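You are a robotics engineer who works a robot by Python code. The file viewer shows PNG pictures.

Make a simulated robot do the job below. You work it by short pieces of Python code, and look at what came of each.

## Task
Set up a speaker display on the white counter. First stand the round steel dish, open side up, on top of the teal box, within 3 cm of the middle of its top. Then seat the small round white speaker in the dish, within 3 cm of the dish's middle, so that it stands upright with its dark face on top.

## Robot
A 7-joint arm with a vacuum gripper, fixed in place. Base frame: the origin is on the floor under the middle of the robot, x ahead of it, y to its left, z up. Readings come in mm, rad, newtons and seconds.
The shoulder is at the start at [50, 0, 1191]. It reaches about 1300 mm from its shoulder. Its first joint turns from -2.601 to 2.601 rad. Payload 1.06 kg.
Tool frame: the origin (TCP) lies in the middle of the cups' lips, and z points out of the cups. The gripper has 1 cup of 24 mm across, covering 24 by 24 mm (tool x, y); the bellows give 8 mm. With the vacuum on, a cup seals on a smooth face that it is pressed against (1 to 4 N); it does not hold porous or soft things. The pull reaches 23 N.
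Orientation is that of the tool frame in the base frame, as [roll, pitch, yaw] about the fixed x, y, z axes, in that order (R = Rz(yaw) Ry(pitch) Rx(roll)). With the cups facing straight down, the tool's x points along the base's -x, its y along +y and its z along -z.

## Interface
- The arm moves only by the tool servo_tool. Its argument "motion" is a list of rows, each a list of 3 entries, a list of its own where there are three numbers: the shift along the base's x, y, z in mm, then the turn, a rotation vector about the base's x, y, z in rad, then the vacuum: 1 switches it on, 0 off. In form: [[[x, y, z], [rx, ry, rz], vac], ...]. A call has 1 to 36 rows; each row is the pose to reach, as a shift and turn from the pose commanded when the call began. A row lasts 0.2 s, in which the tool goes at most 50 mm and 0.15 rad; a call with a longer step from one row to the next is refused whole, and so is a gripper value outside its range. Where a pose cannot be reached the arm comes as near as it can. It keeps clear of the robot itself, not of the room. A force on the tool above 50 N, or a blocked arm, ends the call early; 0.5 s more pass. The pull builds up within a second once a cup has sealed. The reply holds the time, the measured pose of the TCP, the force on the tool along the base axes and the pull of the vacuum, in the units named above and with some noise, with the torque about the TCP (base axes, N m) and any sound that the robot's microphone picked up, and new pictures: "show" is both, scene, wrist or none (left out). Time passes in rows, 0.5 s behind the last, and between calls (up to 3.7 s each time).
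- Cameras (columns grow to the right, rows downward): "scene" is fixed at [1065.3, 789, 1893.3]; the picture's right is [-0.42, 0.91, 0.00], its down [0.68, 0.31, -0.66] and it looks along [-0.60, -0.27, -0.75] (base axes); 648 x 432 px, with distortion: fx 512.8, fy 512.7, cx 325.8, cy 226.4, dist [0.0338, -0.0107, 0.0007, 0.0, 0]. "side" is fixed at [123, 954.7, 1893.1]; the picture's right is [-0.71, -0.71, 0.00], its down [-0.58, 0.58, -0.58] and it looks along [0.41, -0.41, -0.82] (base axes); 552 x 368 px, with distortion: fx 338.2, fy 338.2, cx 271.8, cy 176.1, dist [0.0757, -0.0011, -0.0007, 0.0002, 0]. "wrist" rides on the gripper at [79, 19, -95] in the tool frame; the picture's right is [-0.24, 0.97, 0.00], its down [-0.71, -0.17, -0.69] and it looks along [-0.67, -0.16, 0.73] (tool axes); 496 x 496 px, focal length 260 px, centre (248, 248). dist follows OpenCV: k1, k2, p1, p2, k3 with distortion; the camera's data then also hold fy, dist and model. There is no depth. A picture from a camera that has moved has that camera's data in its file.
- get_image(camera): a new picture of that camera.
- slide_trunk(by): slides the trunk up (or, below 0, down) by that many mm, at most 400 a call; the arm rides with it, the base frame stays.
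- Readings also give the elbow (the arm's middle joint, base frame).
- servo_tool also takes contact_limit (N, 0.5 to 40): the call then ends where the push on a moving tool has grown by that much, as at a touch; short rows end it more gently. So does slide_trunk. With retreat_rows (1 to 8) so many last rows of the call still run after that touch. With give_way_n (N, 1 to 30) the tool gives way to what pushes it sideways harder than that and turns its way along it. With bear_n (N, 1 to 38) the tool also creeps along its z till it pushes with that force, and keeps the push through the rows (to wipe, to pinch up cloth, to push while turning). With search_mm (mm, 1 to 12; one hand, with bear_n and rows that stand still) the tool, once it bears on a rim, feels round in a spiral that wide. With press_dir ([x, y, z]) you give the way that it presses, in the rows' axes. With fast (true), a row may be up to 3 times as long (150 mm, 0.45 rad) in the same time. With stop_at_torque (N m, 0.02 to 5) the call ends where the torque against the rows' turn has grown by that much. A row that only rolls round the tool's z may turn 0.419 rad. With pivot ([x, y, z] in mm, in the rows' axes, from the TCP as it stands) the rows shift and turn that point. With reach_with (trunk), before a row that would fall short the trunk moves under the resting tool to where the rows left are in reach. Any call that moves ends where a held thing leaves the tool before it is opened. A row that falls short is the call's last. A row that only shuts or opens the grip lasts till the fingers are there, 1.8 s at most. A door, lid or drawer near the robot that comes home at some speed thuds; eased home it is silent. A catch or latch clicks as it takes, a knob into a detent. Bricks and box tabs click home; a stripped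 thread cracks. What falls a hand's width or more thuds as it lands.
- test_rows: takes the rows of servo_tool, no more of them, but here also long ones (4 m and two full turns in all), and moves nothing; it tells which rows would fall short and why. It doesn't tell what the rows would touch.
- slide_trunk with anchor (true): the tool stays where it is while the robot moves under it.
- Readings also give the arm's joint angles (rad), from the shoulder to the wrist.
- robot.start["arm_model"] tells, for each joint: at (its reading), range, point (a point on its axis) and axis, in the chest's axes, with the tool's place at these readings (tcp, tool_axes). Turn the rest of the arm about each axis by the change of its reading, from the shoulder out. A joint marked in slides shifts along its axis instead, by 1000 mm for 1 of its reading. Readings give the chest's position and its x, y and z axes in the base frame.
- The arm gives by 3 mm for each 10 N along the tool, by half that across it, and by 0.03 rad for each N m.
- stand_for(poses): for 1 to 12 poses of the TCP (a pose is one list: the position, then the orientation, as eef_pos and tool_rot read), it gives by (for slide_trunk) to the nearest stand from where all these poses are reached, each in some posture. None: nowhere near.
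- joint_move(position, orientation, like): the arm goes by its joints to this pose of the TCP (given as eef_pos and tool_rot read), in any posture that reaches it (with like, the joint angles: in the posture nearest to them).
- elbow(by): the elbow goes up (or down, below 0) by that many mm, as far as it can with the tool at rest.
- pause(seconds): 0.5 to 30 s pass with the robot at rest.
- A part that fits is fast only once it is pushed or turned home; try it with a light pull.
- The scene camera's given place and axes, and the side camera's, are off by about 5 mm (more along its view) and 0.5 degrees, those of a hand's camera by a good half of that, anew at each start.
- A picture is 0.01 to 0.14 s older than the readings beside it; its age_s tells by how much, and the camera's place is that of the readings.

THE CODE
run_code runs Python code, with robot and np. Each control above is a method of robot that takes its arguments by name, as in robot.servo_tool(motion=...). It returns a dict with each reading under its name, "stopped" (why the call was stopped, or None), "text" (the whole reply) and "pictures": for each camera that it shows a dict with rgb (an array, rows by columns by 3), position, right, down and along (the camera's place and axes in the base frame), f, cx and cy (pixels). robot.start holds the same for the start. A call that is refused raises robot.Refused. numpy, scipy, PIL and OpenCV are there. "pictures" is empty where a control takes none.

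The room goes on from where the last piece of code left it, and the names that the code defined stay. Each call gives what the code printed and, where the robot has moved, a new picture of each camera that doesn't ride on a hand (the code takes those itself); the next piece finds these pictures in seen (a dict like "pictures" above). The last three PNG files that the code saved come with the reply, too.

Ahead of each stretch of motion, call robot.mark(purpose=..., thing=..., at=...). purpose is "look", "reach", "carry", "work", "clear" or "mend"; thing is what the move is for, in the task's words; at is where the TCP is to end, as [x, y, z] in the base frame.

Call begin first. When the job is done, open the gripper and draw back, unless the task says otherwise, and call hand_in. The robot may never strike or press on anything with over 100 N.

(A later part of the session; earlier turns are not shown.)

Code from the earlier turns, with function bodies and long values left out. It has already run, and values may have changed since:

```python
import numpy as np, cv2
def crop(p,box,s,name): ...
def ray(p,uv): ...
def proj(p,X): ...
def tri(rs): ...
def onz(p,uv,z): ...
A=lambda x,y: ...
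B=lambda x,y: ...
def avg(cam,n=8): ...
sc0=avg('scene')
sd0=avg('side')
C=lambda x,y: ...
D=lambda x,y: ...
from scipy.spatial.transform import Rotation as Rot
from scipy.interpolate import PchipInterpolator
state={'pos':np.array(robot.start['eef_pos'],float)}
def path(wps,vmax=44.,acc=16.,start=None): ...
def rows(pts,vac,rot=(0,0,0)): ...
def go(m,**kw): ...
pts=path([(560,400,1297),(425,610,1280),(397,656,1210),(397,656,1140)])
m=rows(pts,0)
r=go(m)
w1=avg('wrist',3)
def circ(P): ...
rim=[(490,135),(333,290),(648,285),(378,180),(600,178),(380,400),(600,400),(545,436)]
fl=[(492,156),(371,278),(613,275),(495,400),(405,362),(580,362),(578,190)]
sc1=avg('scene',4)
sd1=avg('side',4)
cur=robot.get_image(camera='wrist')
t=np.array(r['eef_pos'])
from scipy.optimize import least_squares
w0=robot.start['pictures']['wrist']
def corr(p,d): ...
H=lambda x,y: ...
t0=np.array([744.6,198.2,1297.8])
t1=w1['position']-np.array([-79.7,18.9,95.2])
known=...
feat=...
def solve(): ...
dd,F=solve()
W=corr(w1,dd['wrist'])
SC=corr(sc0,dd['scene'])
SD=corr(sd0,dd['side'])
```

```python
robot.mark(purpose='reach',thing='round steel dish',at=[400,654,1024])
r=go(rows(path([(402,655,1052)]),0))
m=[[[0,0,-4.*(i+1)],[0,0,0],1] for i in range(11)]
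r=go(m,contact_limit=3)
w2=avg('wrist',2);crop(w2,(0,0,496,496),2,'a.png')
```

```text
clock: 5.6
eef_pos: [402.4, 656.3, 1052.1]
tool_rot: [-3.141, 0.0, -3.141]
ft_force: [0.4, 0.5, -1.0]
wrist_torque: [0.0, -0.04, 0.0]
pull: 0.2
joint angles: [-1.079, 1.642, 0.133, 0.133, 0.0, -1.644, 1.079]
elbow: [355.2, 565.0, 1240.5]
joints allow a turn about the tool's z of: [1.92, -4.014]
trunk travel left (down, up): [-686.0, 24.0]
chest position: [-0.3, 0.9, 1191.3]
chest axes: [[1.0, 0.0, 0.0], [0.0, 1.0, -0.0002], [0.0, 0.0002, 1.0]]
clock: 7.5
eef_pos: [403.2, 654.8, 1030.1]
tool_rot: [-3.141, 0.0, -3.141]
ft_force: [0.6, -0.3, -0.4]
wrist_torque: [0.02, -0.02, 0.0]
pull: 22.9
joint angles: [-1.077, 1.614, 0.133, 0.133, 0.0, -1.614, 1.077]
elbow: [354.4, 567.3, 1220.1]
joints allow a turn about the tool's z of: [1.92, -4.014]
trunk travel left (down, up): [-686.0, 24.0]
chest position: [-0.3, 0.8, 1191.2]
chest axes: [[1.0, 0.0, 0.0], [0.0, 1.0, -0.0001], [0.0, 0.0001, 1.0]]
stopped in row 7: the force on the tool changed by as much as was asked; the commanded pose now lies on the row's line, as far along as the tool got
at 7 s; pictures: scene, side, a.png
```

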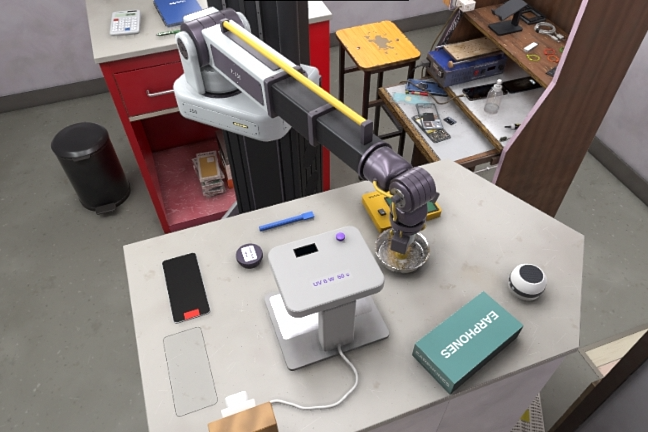

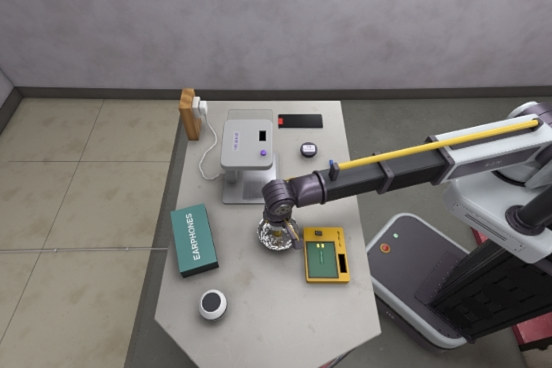

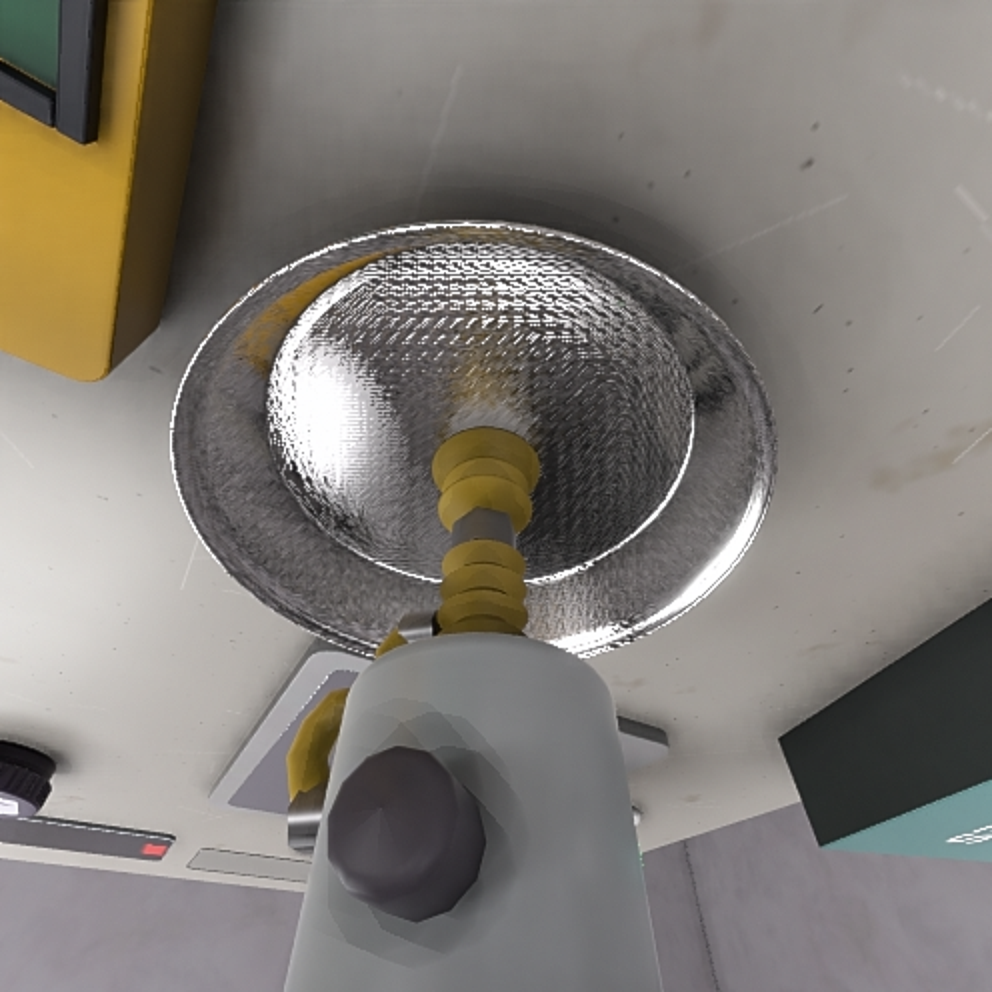

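```python
feat['box4'].append(('wrist',w2,H(822,846)));feat['box4b'].append(('wrist',w2,H(780,740)));feat['red'].append(('wrist',w2,H(155,850)))
dd,F=solve()
for k,v in F.items():print(k,v.round(1))
boxmid=np.mean([F['box%d'%i] for i in (1,2,3,4)],0);print('box mid',boxmid)
W=corr(w1,dd['wrist']);W2=corr(w2,dd['wrist'])
t2=w2['position']-np.array([-79.7,18.9,95.2]);print('tcp',t2)
rim2=[(470,221),(171,430),(777,440),(250,295),(700,295),(240,582),(710,590),(350,650),(600,655)]
fl2=[(480,243),(268,420),(694,420),(430,580),(540,582),(320,533),(650,520)]
for z in (1048,1054,1060): print('rim',z,circ([onz(W,(u/2,v/2),z) for u,v in rim]),circ([onz(W2,(u/2,v/2),z) for u,v in rim2]))
for z in (1024,1030,1036): print('fl',z,circ([onz(W,(u/2,v/2),z) for u,v in fl]),circ([onz(W2,(u/2,v/2),z) for u,v in fl2]))
```

```text
[[-5.3590e-01  2.5484e+00  6.5039e+00 -9.5000e-03 -2.5000e-03  2.0000e-03]
 [ 6.9310e-01 -3.0530e-01 -7.5463e+00 -5.3000e-03 -2.1000e-03  3.1000e-03]
 [ 2.0568e+00  8.8800e-01  5.2231e+00 -1.1000e-03  6.3000e-03 -1.4000e-03]] rms 0.31153801184069446
box1 [ 446.7  830.7 1065.2]
box2 [ 490.   912.5 1064.1]
box3 [ 650.8  829.3 1063.9]
box4 [ 605.4  748.5 1065.4]
box1b [ 447.   831.5 1021.3]
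box4b [ 605.5  748.3 1022.5]
spk [ 375.7  904.5 1074. ]
cornerA [ 461.3 1019.7 1021. ]
ybtn [ 317.2  580.3 1046.9]
jar [ 536.6  367.2 1039.3]
lampbtn [ 536.9  572.4 1199.2]
lampdisp [ 585.6  528.2 1193. ]
ctr [ 616.6   99.7 1017.8]
red [ 700.9  333.7 1024.1]
pcb [ 327.   620.8 1039.8]
box mid [ 548.23253967  830.26953488 1064.65919046]
tcp [ 402.1  655.4 1030.4]
rim 1048 (array([401.1, 653.7]), np.float64(57.3), np.float64(0.28)) (array([404.3, 653.4]), np.float64(59.3), np.float64(0.57))
rim 1054 (array([398.5, 654.3]), np.float64(55.4), np.float64(0.27)) (array([398. , 655.2]), np.float64(54.5), np.float64(0.52))
rim 1060 (array([395.8, 655. ]), np.float64(53.6), np.float64(0.26)) (array([391.8, 656.9]), np.float64(49.7), np.float64(0.48))
fl 1024 (array([402. , 654.1]), np.float64(48.6), np.float64(0.21)) (array([405.4, 653. ]), np.float64(50.6), np.float64(0.71))
fl 1030 (array([399.6, 654.7]), np.float64(47.2), np.float64(0.2)) (array([400.7, 654.3]), np.float64(47.5), np.float64(0.67))
fl 1036 (array([397.2, 655.3]), np.float64(45.8), np.float64(0.19)) (array([395.9, 655.7]), np.float64(44.4), np.float64(0.62))
at 7 s; pictures: none, as the robot has not moved
```

```python
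robot.mark(purpose='carry',thing='round steel dish',at=[550,831,1073])
pts=path([(403,657,1075),(425,695,1122),(490,778,1132),(543,826,1120),(550,831,1094)],vmax=34,acc=11)
print(pts.round())
r=go(rows(pts,1))
w3=avg('wrist',2);crop(w3,(0,0,496,496),2,'a.png')
```

```text
[[ 403.  655. 1037.]
 [ 403.  655. 1054.]
 [ 403.  658. 1081.]
 [ 412.  673. 1106.]
 [ 426.  696. 1122.]
 [ 443.  721. 1127.]
 [ 462.  745. 1130.]
 [ 482.  769. 1132.]
 [ 503.  791. 1131.]
 [ 526.  812. 1127.]
 [ 545.  827. 1117.]
 [ 549.  830. 1101.]
 [ 550.  831. 1094.]]
clock: 10.5
eef_pos: [548.8, 832.3, 1094.9]
tool_rot: [-3.141, 0.0, -3.141]
ft_force: [0.8, -0.1, -0.6]
wrist_torque: [0.03, 0.02, 0.0]
pull: 23.1
joint angles: [-1.031, 1.67, 0.248, 0.248, 0.0, -1.672, 1.031]
elbow: [495.4, 748.5, 1278.6]
joints allow a turn about the tool's z of: [1.92, -4.014]
trunk travel left (down, up): [-686.0, 24.0]
chest position: [-0.3, 0.9, 1191.3]
chest axes: [[1.0, 0.0, 0.0], [0.0, 1.0, -0.0002], [0.0, 0.0002, 1.0]]
at 11 s; pictures: scene, side, a.png
```

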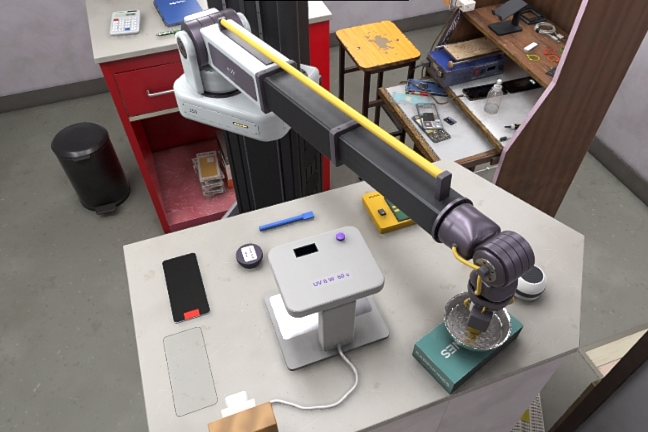

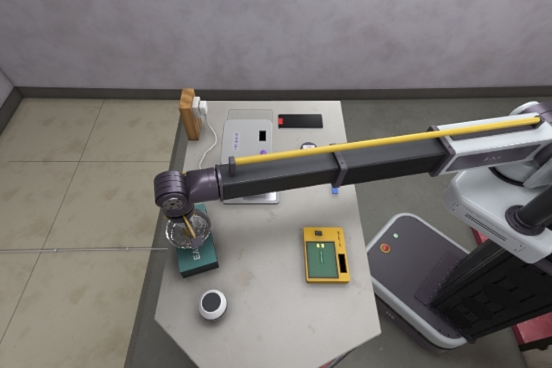

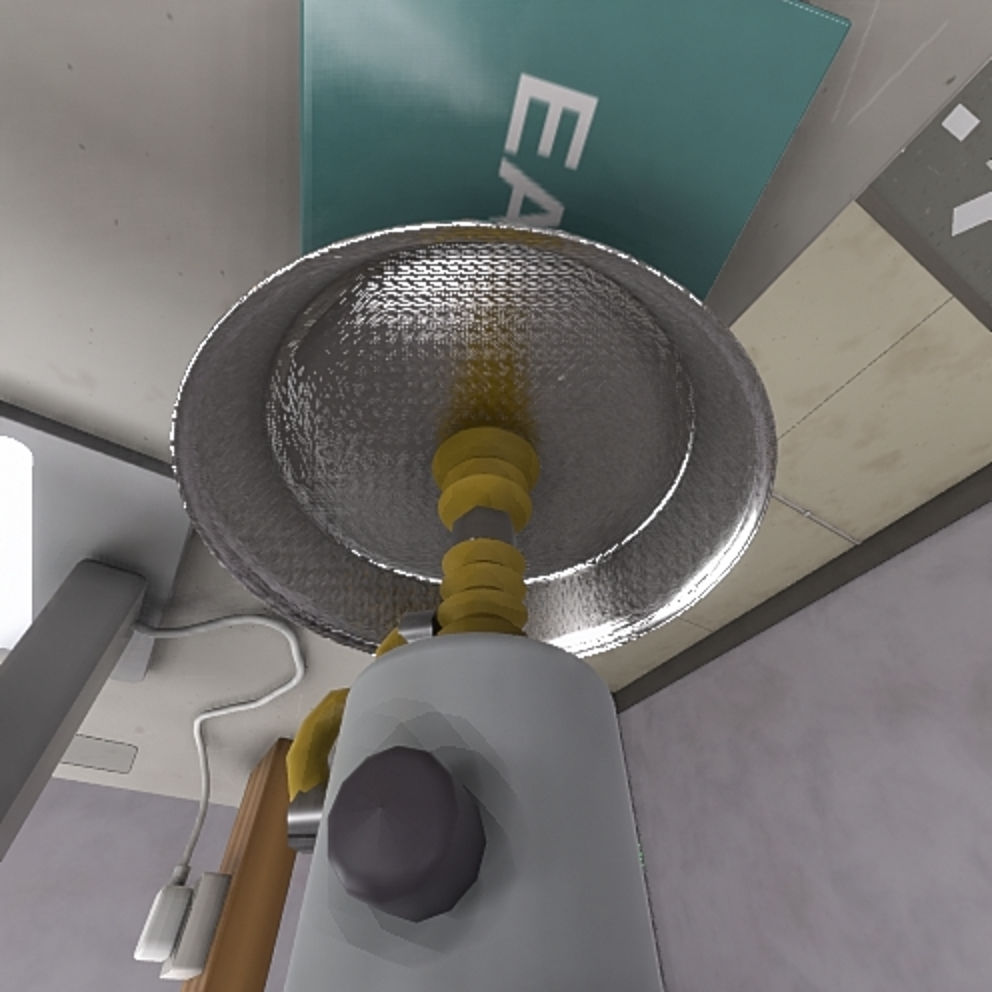

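```python
W3=corr(w3,dd['wrist'])
for z in (1065,1070):
    print(z,[onz(W3,H(*q),z).round(1) for q in [(851,21),(705,298),(303,0),(303,250),(785,0)]])
print(proj(W3,[F['box%d'%i] for i in (1,2,3,4)])*2)
```

```text
1065 [array([ 491.,  912., 1065.]), array([ 535.4,  889.2, 1065. ]), array([ 466.7,  821. , 1065. ]), array([ 503.4,  801.7, 1065. ]), array([ 485.6,  900.5, 1065. ])]
1070 [array([ 490.3,  909.6, 1070. ]), array([ 533. ,  887.7, 1070. ]), array([ 467. ,  822.3, 1070. ]), array([ 502.3,  803.8, 1070. ]), array([ 485.1,  898.6, 1070. ])]
[[ 297.41991293 -212.37230409]
 [ 852.79575136   12.27017479]
 [ 540.44264187  604.76177938]
 [ 303.31860818  568.13011532]]
at 11 s; pictures: none, as the robot has not moved
```

```python
robot.mark(purpose='carry',thing='round steel dish',at=[550,831,1073])
m=[[[0,0,-4.*(i+1)],[0,0,0],1] for i in range(9)]
r=go(m,contact_limit=2.5)
w4=avg('wrist',2);crop(w4,(0,0,496,496),2,'a.png')
```

```text
clock: 12.3
eef_pos: [548.3, 831.4, 1075.6]
tool_rot: [-3.141, 0.0, -3.141]
ft_force: [0.5, -0.2, -1.0]
wrist_torque: [-0.01, 0.03, -0.01]
pull: 23.1
joint angles: [-1.03, 1.651, 0.246, 0.246, 0.0, -1.651, 1.031]
elbow: [497.8, 747.9, 1260.6]
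joints allow a turn about the tool's z of: [1.92, -4.014]
trunk travel left (down, up): [-686.0, 24.0]
chest position: [-0.3, 0.8, 1191.2]
chest axes: [[1.0, 0.0, 0.0], [0.0, 1.0, -0.0001], [0.0, 0.0001, 1.0]]
stopped in row 7: the force on the tool changed by as much as was asked; the commanded pose now lies on the row's line, as far along as the tool got
at 12 s; pictures: scene, side, a.png
```

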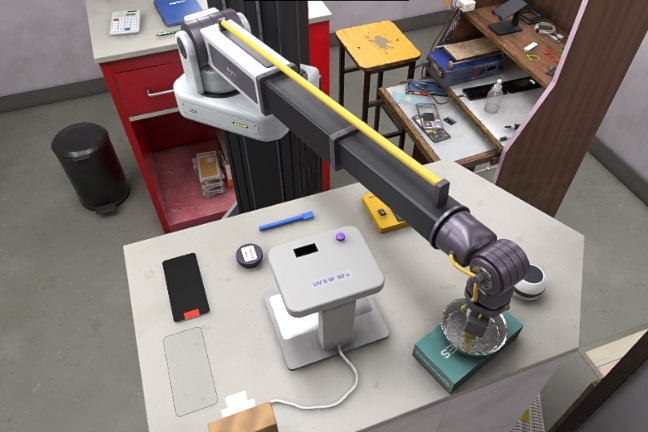

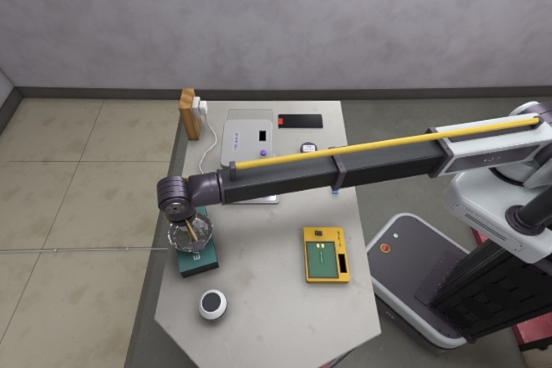

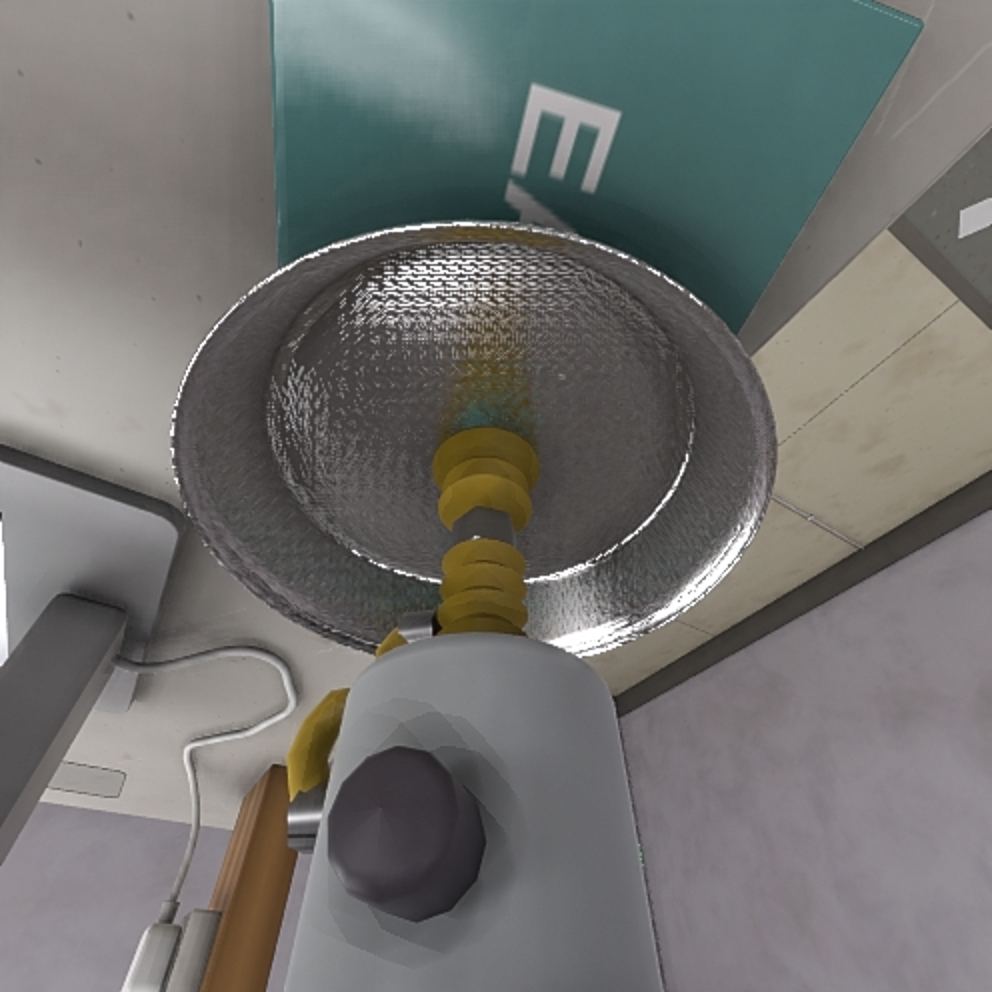

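```python
t4=w4['position']-np.array([-79.7,18.9,95.2]);print(t4)
robot.mark(purpose='clear',thing='round steel dish',at=[548,831,1125])
r=go([[[0,0,0],[0,0,0],0],[[0,0,0],[0,0,0],0],[[0,0,3],[0,0,0],0]])
if r['pull']<2:
    robot.mark(purpose='reach',thing='small round white speaker',at=[376,904,1078])
    pts=path([(546,832,1118),(515,845,1152),(440,877,1160),(385,900,1146),(376,904,1125)],vmax=40,acc=14)
    r=go(rows(pts,0))
    w5=avg('wrist',3);crop(w5,(0,0,496,496),2,'a.png')
```

```text
[ 549.   831.9 1075.3]
clock: 13.6
eef_pos: [548.2, 831.7, 1078.6]
tool_rot: [-3.141, 0.0, -3.141]
ft_force: [0.6, -0.2, -0.5]
wrist_torque: [-0.02, 0.0, -0.06]
pull: 0.0
joint angles: [-1.031, 1.655, 0.246, 0.246, 0.0, -1.655, 1.031]
elbow: [498.2, 748.9, 1265.8]
joints allow a turn about the tool's z of: [1.92, -4.014]
trunk travel left (down, up): [-686.0, 24.0]
chest position: [-0.2, 1.0, 1191.3]
chest axes: [[1.0, 0.0, 0.0], [0.0, 1.0, -0.0002], [0.0, 0.0002, 1.0]]
clock: 15.7
eef_pos: [378.0, 903.8, 1123.8]
tool_rot: [-3.139, 0.0, 3.14]
ft_force: [0.4, -0.2, 0.2]
wrist_torque: [-0.01, 0.01, 0.01]
pull: 0.0
joint angles: [-1.223, 1.702, 0.244, 0.244, 0.0, -1.702, 1.223]
elbow: [342.0, 808.2, 1307.5]
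joints allow a turn about the tool's z of: [1.745, -4.189]
trunk travel left (down, up): [-686.0, 24.0]
chest position: [-0.2, 1.0, 1191.3]
chest axes: [[1.0, -0.0001, -0.0001], [0.0001, 1.0, -0.0002], [0.0001, 0.0002, 1.0]]
at 16 s; pictures: scene, side, a.png
```

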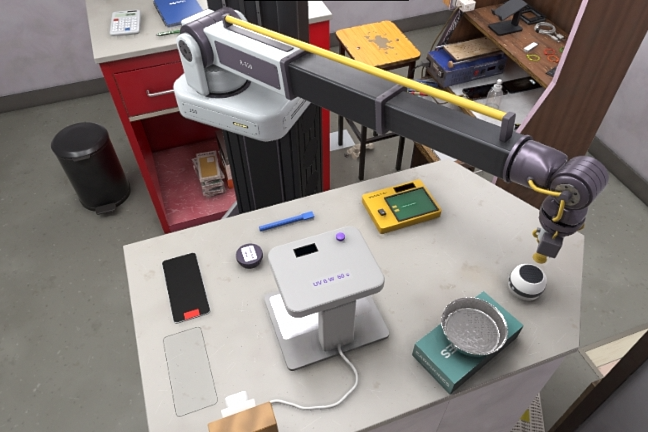

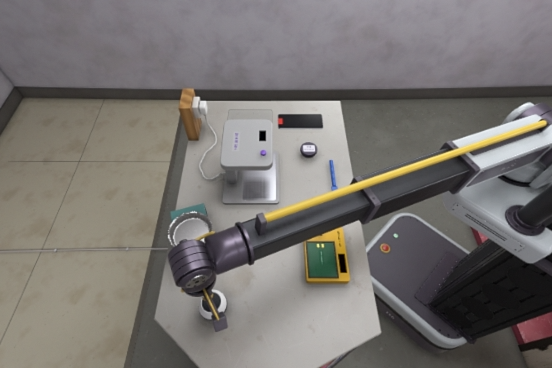

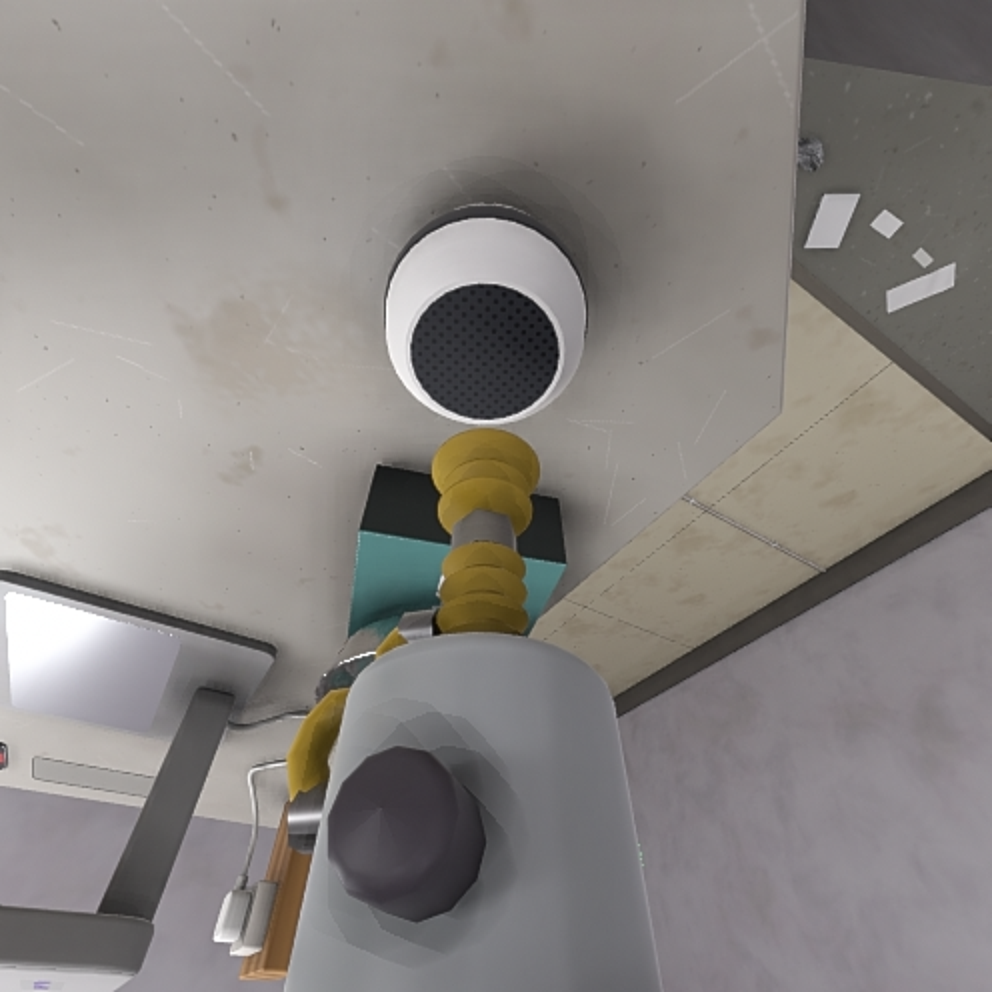

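```python
g=cv2.cvtColor(w5['rgb'],cv2.COLOR_RGB2GRAY)
mask=(cv2.GaussianBlur(g,(3,3),0)<120).astype(np.uint8)
n,lab=cv2.connectedComponents(mask);mk=(lab==lab[175,243]).astype(np.uint8)
cnt=max(cv2.findContours(mk,cv2.RETR_EXTERNAL,cv2.CHAIN_APPROX_NONE)[0],key=len)[:,0]+.5
feat['box1'].append(('wrist',w5,H(359,531)));feat['box2']+= [('wrist',w5,H(567,563)),('wrist',w3,H(851,21)),('wrist',w4,H(921,22))];feat['box1b'].append(('wrist',w5,H(377,464)));feat['cornerA'].append(('wrist',w5,H(781,411)))
dd,F=solve()
for k in ('box1','box2','box3','box4','box1b','spk','cornerA'):print(k,F[k].round(1))
W5=corr(w5,dd['wrist'])
for z in (1070,1075,1080,1085):print(z,circ([onz(W5,q,z) for q in cnt]),onz(corr(sc0,dd['scene']),feat['spk'][0][2],z).round(1),onz(corr(sd0,dd['side']),feat['spk'][1][2],z).round(1))
print('tcp',w5['position']-np.array([-79.7,18.9,95.2]),state)
crop(w5,(180,90,305,225),7,'a.png')
```

```text
[[-3.7450e-01  3.8147e+00  6.1484e+00 -8.3000e-03 -2.6000e-03  3.1000e-03]
 [ 2.7600e-01 -3.5130e-01 -8.2805e+00 -5.5000e-03 -1.5000e-03  2.7000e-03]
 [ 2.2043e+00  1.1648e+00  4.9802e+00  1.2000e-03  5.1000e-03 -1.3000e-03]] rms 0.6602932343468223
box1 [ 446.9  830.9 1064.7]
box2 [ 490.3  913.2 1063.3]
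box3 [ 651.   829.3 1063.2]
box4 [ 605.4  748.5 1065. ]
box1b [ 446.7  831.6 1021. ]
spk [ 375.5  904.8 1073.2]
cornerA [ 461.1 1019.8 1019.1]
1070 (array([378.1, 903.7]), np.float64(22.4), np.float64(0.19)) [ 372.8  905.3 1070. ] [ 376.4  904.4 1070. ]
1075 (array([375.5, 904.4]), np.float64(21.6), np.float64(0.19)) [ 377.1  904.6 1075. ] [ 374.9  904.7 1075. ]
1080 (array([372.9, 905.2]), np.float64(20.9), np.float64(0.18)) [ 381.3  903.8 1080. ] [ 373.3  905.  1080. ]
1085 (array([370.3, 905.9]), np.float64(20.1), np.float64(0.17)) [ 385.5  903.1 1085. ] [ 371.8  905.4 1085. ]
tcp [ 377.3  904.7 1123.6] {'pos': array([ 376.,  904., 1125.])}
at 16 s; pictures: a.png
```

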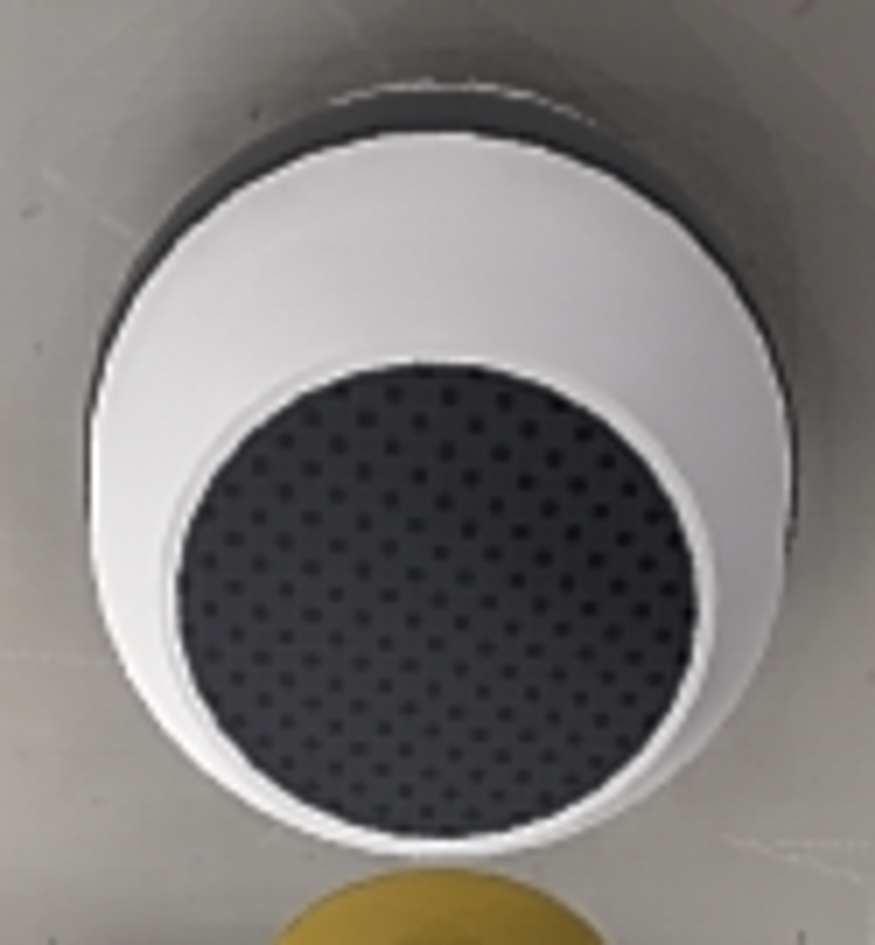

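```python
robot.mark(purpose='reach',thing='small round white speaker',at=[375.5,904.6,1076])
r=go(rows(path([(375,904.5,1094)]),0))
m=[[[0,0,-4.*(i+1)],[0,0,0],1] for i in range(8)]
r=go(m,contact_limit=3)
w6=avg('wrist',2);crop(w6,(0,0,496,496),2,'a.png')
```

```text
clock: 16.8
eef_pos: [376.8, 904.2, 1094.2]
tool_rot: [-3.139, 0.0, -3.141]
ft_force: [0.8, 0.5, -0.4]
wrist_torque: [0.02, 0.03, -0.01]
pull: 0.0
joint angles: [-1.225, 1.67, 0.243, 0.243, 0.0, -1.67, 1.225]
elbow: [340.9, 809.1, 1278.0]
joints allow a turn about the tool's z of: [1.745, -4.189]
trunk travel left (down, up): [-686.0, 24.0]
chest position: [-0.3, 0.9, 1191.3]
chest axes: [[1.0, 0.0, 0.0], [0.0, 1.0, -0.0002], [0.0, 0.0002, 1.0]]
clock: 18.8
eef_pos: [375.3, 903.8, 1072.4]
tool_rot: [-3.139, 0.0, -3.141]
ft_force: [-0.4, -0.2, 0.3]
wrist_torque: [0.0, 0.01, -0.02]
pull: 23.1
joint angles: [-1.225, 1.648, 0.243, 0.243, 0.0, -1.649, 1.225]
elbow: [343.3, 811.1, 1254.8]
joints allow a turn about the tool's z of: [1.745, -4.189]
trunk travel left (down, up): [-686.0, 24.0]
chest position: [-0.3, 0.8, 1191.2]
chest axes: [[1.0, 0.0, 0.0], [0.0, 1.0, 0.0], [0.0, 0.0, 1.0]]
stopped in row 7: the force on the tool changed by as much as was asked; the commanded pose now lies on the row's line, as far along as the tool got
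at 19 s; pictures: scene, side, a.png
```

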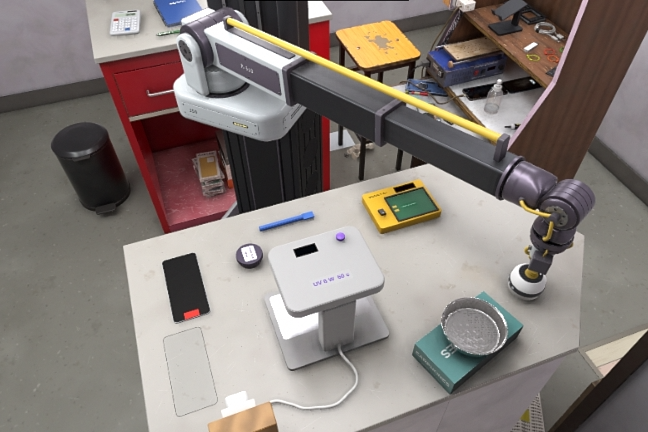

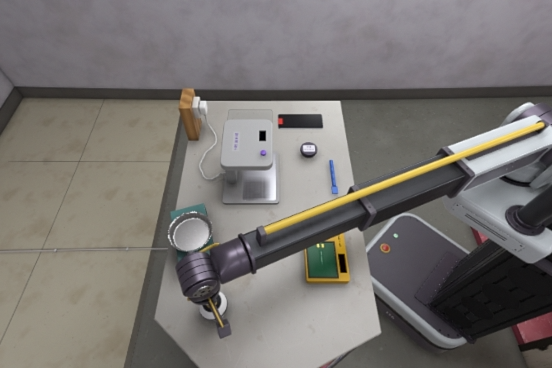

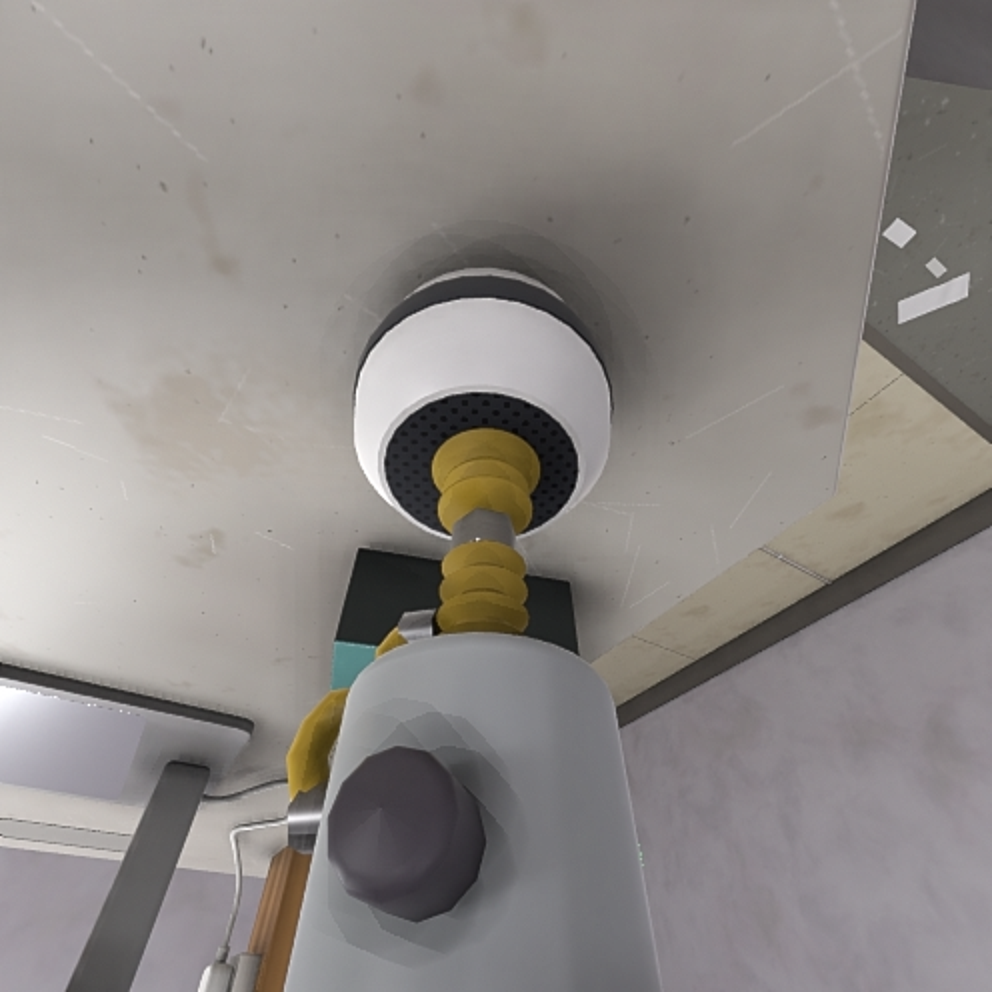

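```python
robot.mark(purpose='carry',thing='small round white speaker',at=[547,831,1125])
pts=path([(377,903,1120),(405,891,1174),(470,863,1190),(535,836,1180),(548,830.5,1145)],vmax=34,acc=11)
print(pts.round())
r=go(rows(pts,1))
w7=avg('wrist',2);crop(w7,(0,0,496,496),2,'a.png')
```

```text
[[ 375.  904. 1080.]
 [ 376.  904. 1097.]
 [ 378.  903. 1125.]
 [ 388.  898. 1154.]
 [ 408.  890. 1176.]
 [ 436.  878. 1186.]
 [ 465.  865. 1190.]
 [ 494.  853. 1189.]
 [ 523.  841. 1184.]
 [ 542.  833. 1169.]
 [ 547.  831. 1152.]
 [ 548.  830. 1145.]]
clock: 21.6
eef_pos: [548.4, 831.2, 1146.7]
tool_rot: [-3.139, 0.0, -3.141]
ft_force: [-0.1, -0.2, -0.6]
wrist_torque: [0.02, 0.0, -0.02]
pull: 22.7
joint angles: [-1.031, 1.723, 0.25, 0.25, 0.0, -1.723, 1.031]
elbow: [496.4, 747.8, 1324.8]
joints allow a turn about the tool's z of: [1.92, -4.014]
trunk travel left (down, up): [-686.0, 24.0]
chest position: [-0.3, 0.9, 1191.3]
chest axes: [[1.0, 0.0, 0.0], [0.0, 1.0, -0.0001], [0.0, 0.0001, 1.0]]
at 22 s; pictures: scene, side, a.png
```

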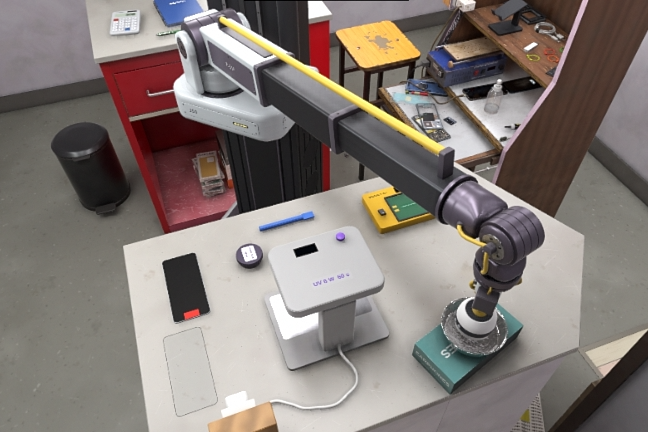

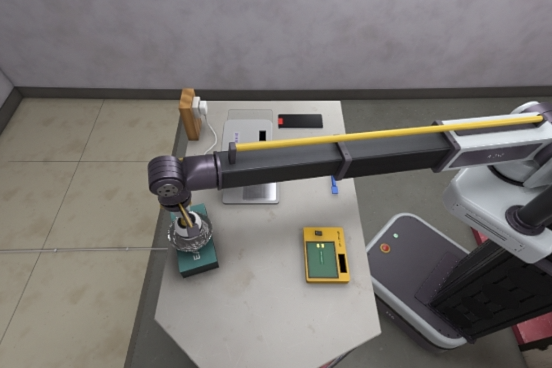

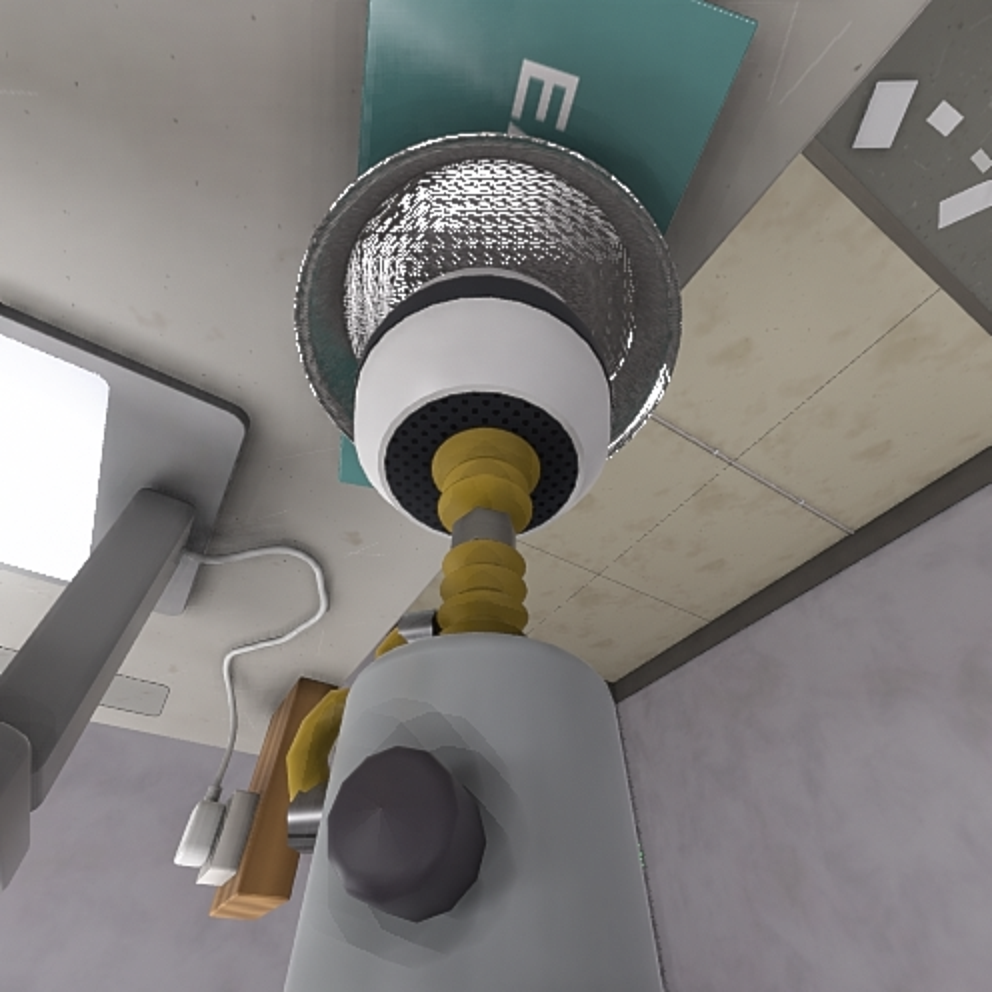

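```python
W7=corr(w7,dd['wrist'])
rim7=[(485,132),(295,315),(682,315),(345,190),(630,190),(335,425),(640,428),(615,455)]
c,R,e=circ([onz(W7,H(*q),1099) for q in rim7]);t7=w7['position']-np.array([-79.7,18.9,95.2]);print(c,R,e,t7)
if np.linalg.norm(c-t7[:2])<7:
    robot.mark(purpose='carry',thing='small round white speaker',at=[548,831,1125])
    m=[[[0,0,-4.*(i+1)],[0,0,0],1] for i in range(9)]
    r=go(m,contact_limit=2.5)
    w8=avg('wrist',2);crop(w8,(0,0,496,496),2,'a.png')
```

```text
[546.1 831.2] 55.3 0.23 [ 548.5  830.3 1145.6]
clock: 23.4
eef_pos: [549.3, 830.6, 1128.4]
tool_rot: [-3.139, 0.0, -3.141]
ft_force: [0.1, 0.3, -0.5]
wrist_torque: [0.01, -0.02, -0.04]
pull: 22.3
joint angles: [-1.03, 1.705, 0.25, 0.25, 0.0, -1.705, 1.031]
elbow: [495.4, 746.7, 1309.0]
joints allow a turn about the tool's z of: [1.92, -4.014]
trunk travel left (down, up): [-686.0, 24.0]
chest position: [-0.3, 0.7, 1191.2]
chest axes: [[1.0, 0.0, 0.0], [0.0, 1.0, 0.0], [0.0, 0.0, 1.0]]
stopped in row 6: the force on the tool changed by as much as was asked; the commanded pose now lies on the row's line, as far along as the tool got
at 23 s; pictures: scene, side, a.png
```

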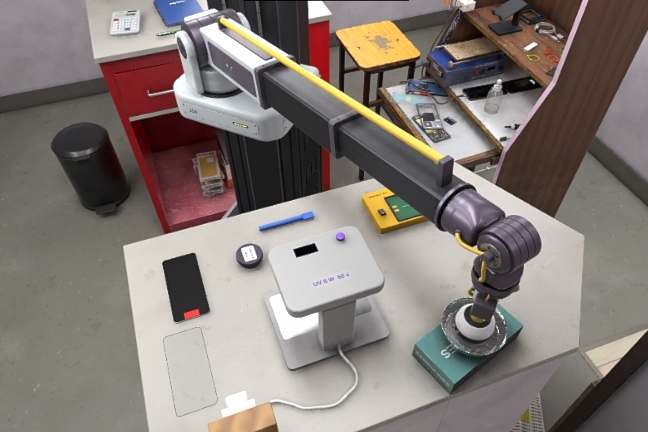

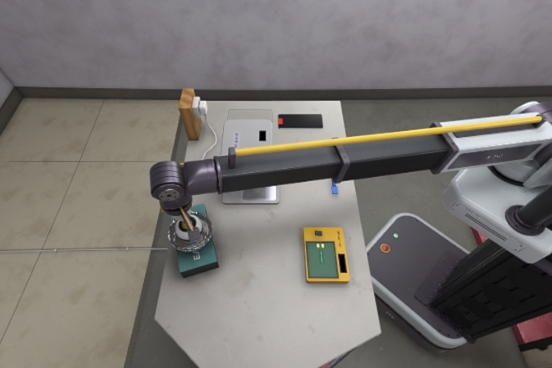

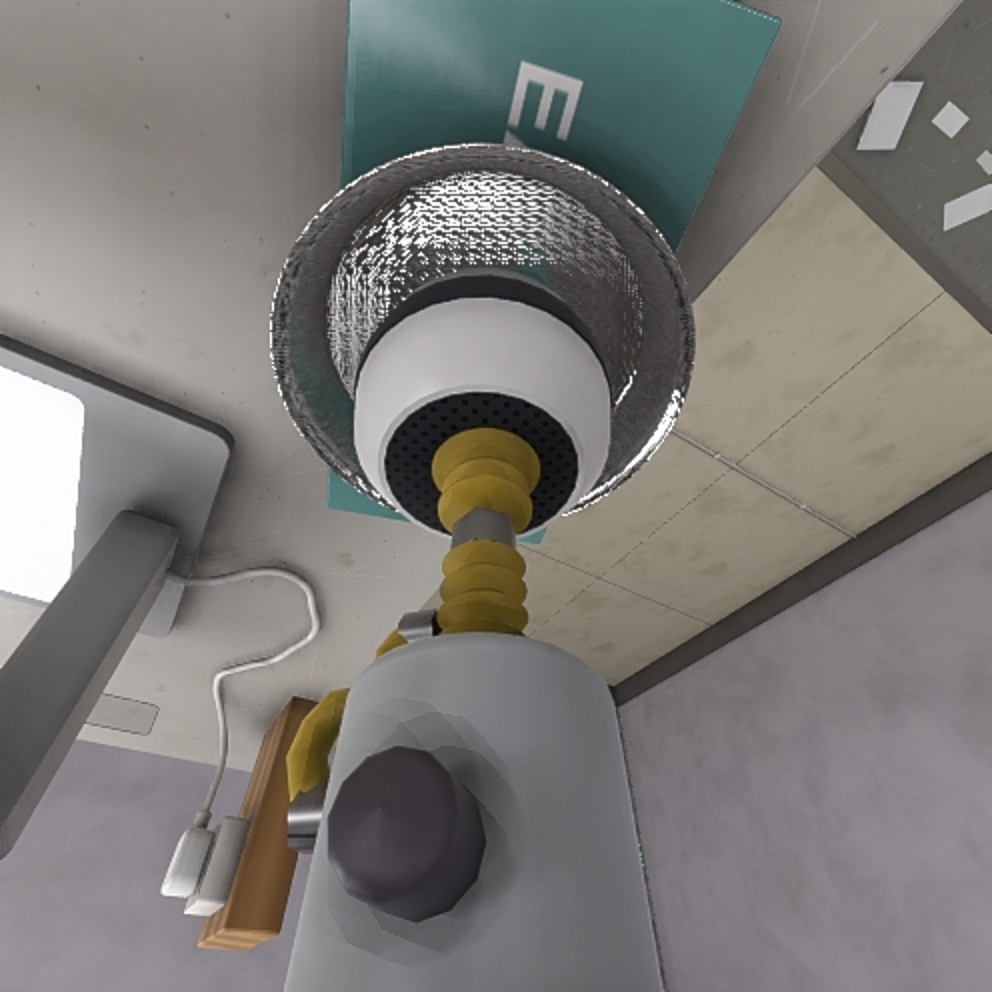

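```python
robot.mark(purpose='clear',thing='small round white speaker',at=[535,815,1260])
r=go([[[0,0,0],[0,0,0],0],[[0,0,0],[0,0,0],0],[[0,0,3],[0,0,0],0]])
if r['pull']<2:
    r=go(rows(path([(548,830,1175),(535,815,1260)],vmax=40,acc=13),0))
    w9=avg('wrist',3);crop(w9,(0,0,496,496),2,'a.png')
    sc2=avg('scene',6);sd2=avg('side',6)
    crop(sc2,(400,270,540,400),7,'b.png');crop(sd2,(155,190,235,290),9,'c.png')
```

```text
clock: 25.2
eef_pos: [549.5, 831.3, 1131.7]
tool_rot: [-3.139, 0.0, -3.141]
ft_force: [0.1, 0.3, -0.6]
wrist_torque: [0.0, -0.01, 0.03]
pull: 0.1
joint angles: [-1.03, 1.707, 0.25, 0.25, 0.0, -1.709, 1.03]
elbow: [497.4, 749.5, 1309.8]
joints allow a turn about the tool's z of: [1.92, -4.014]
trunk travel left (down, up): [-686.0, 24.0]
chest position: [-0.3, 0.9, 1191.3]
chest axes: [[1.0, 0.0, 0.0], [0.0, 1.0, -0.0002], [0.0, 0.0002, 1.0]]
clock: 26.8
eef_pos: [533.0, 815.9, 1260.6]
tool_rot: [-3.139, 0.0, -3.141]
ft_force: [1.2, 0.5, 0.9]
wrist_torque: [0.01, 0.01, -0.01]
pull: 0.1
joint angles: [-1.037, 1.84, 0.251, 0.251, 0.0, -1.841, 1.037]
elbow: [483.3, 733.1, 1426.1]
joints allow a turn about the tool's z of: [1.92, -4.014]
trunk travel left (down, up): [-686.0, 24.0]
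chest position: [-0.3, 0.8, 1191.3]
chest axes: [[1.0, 0.0, 0.0], [0.0, 1.0, -0.0001], [0.0, 0.0001, 1.0]]
at 27 s; pictures: scene, side, a.png, b.png, c.png
```

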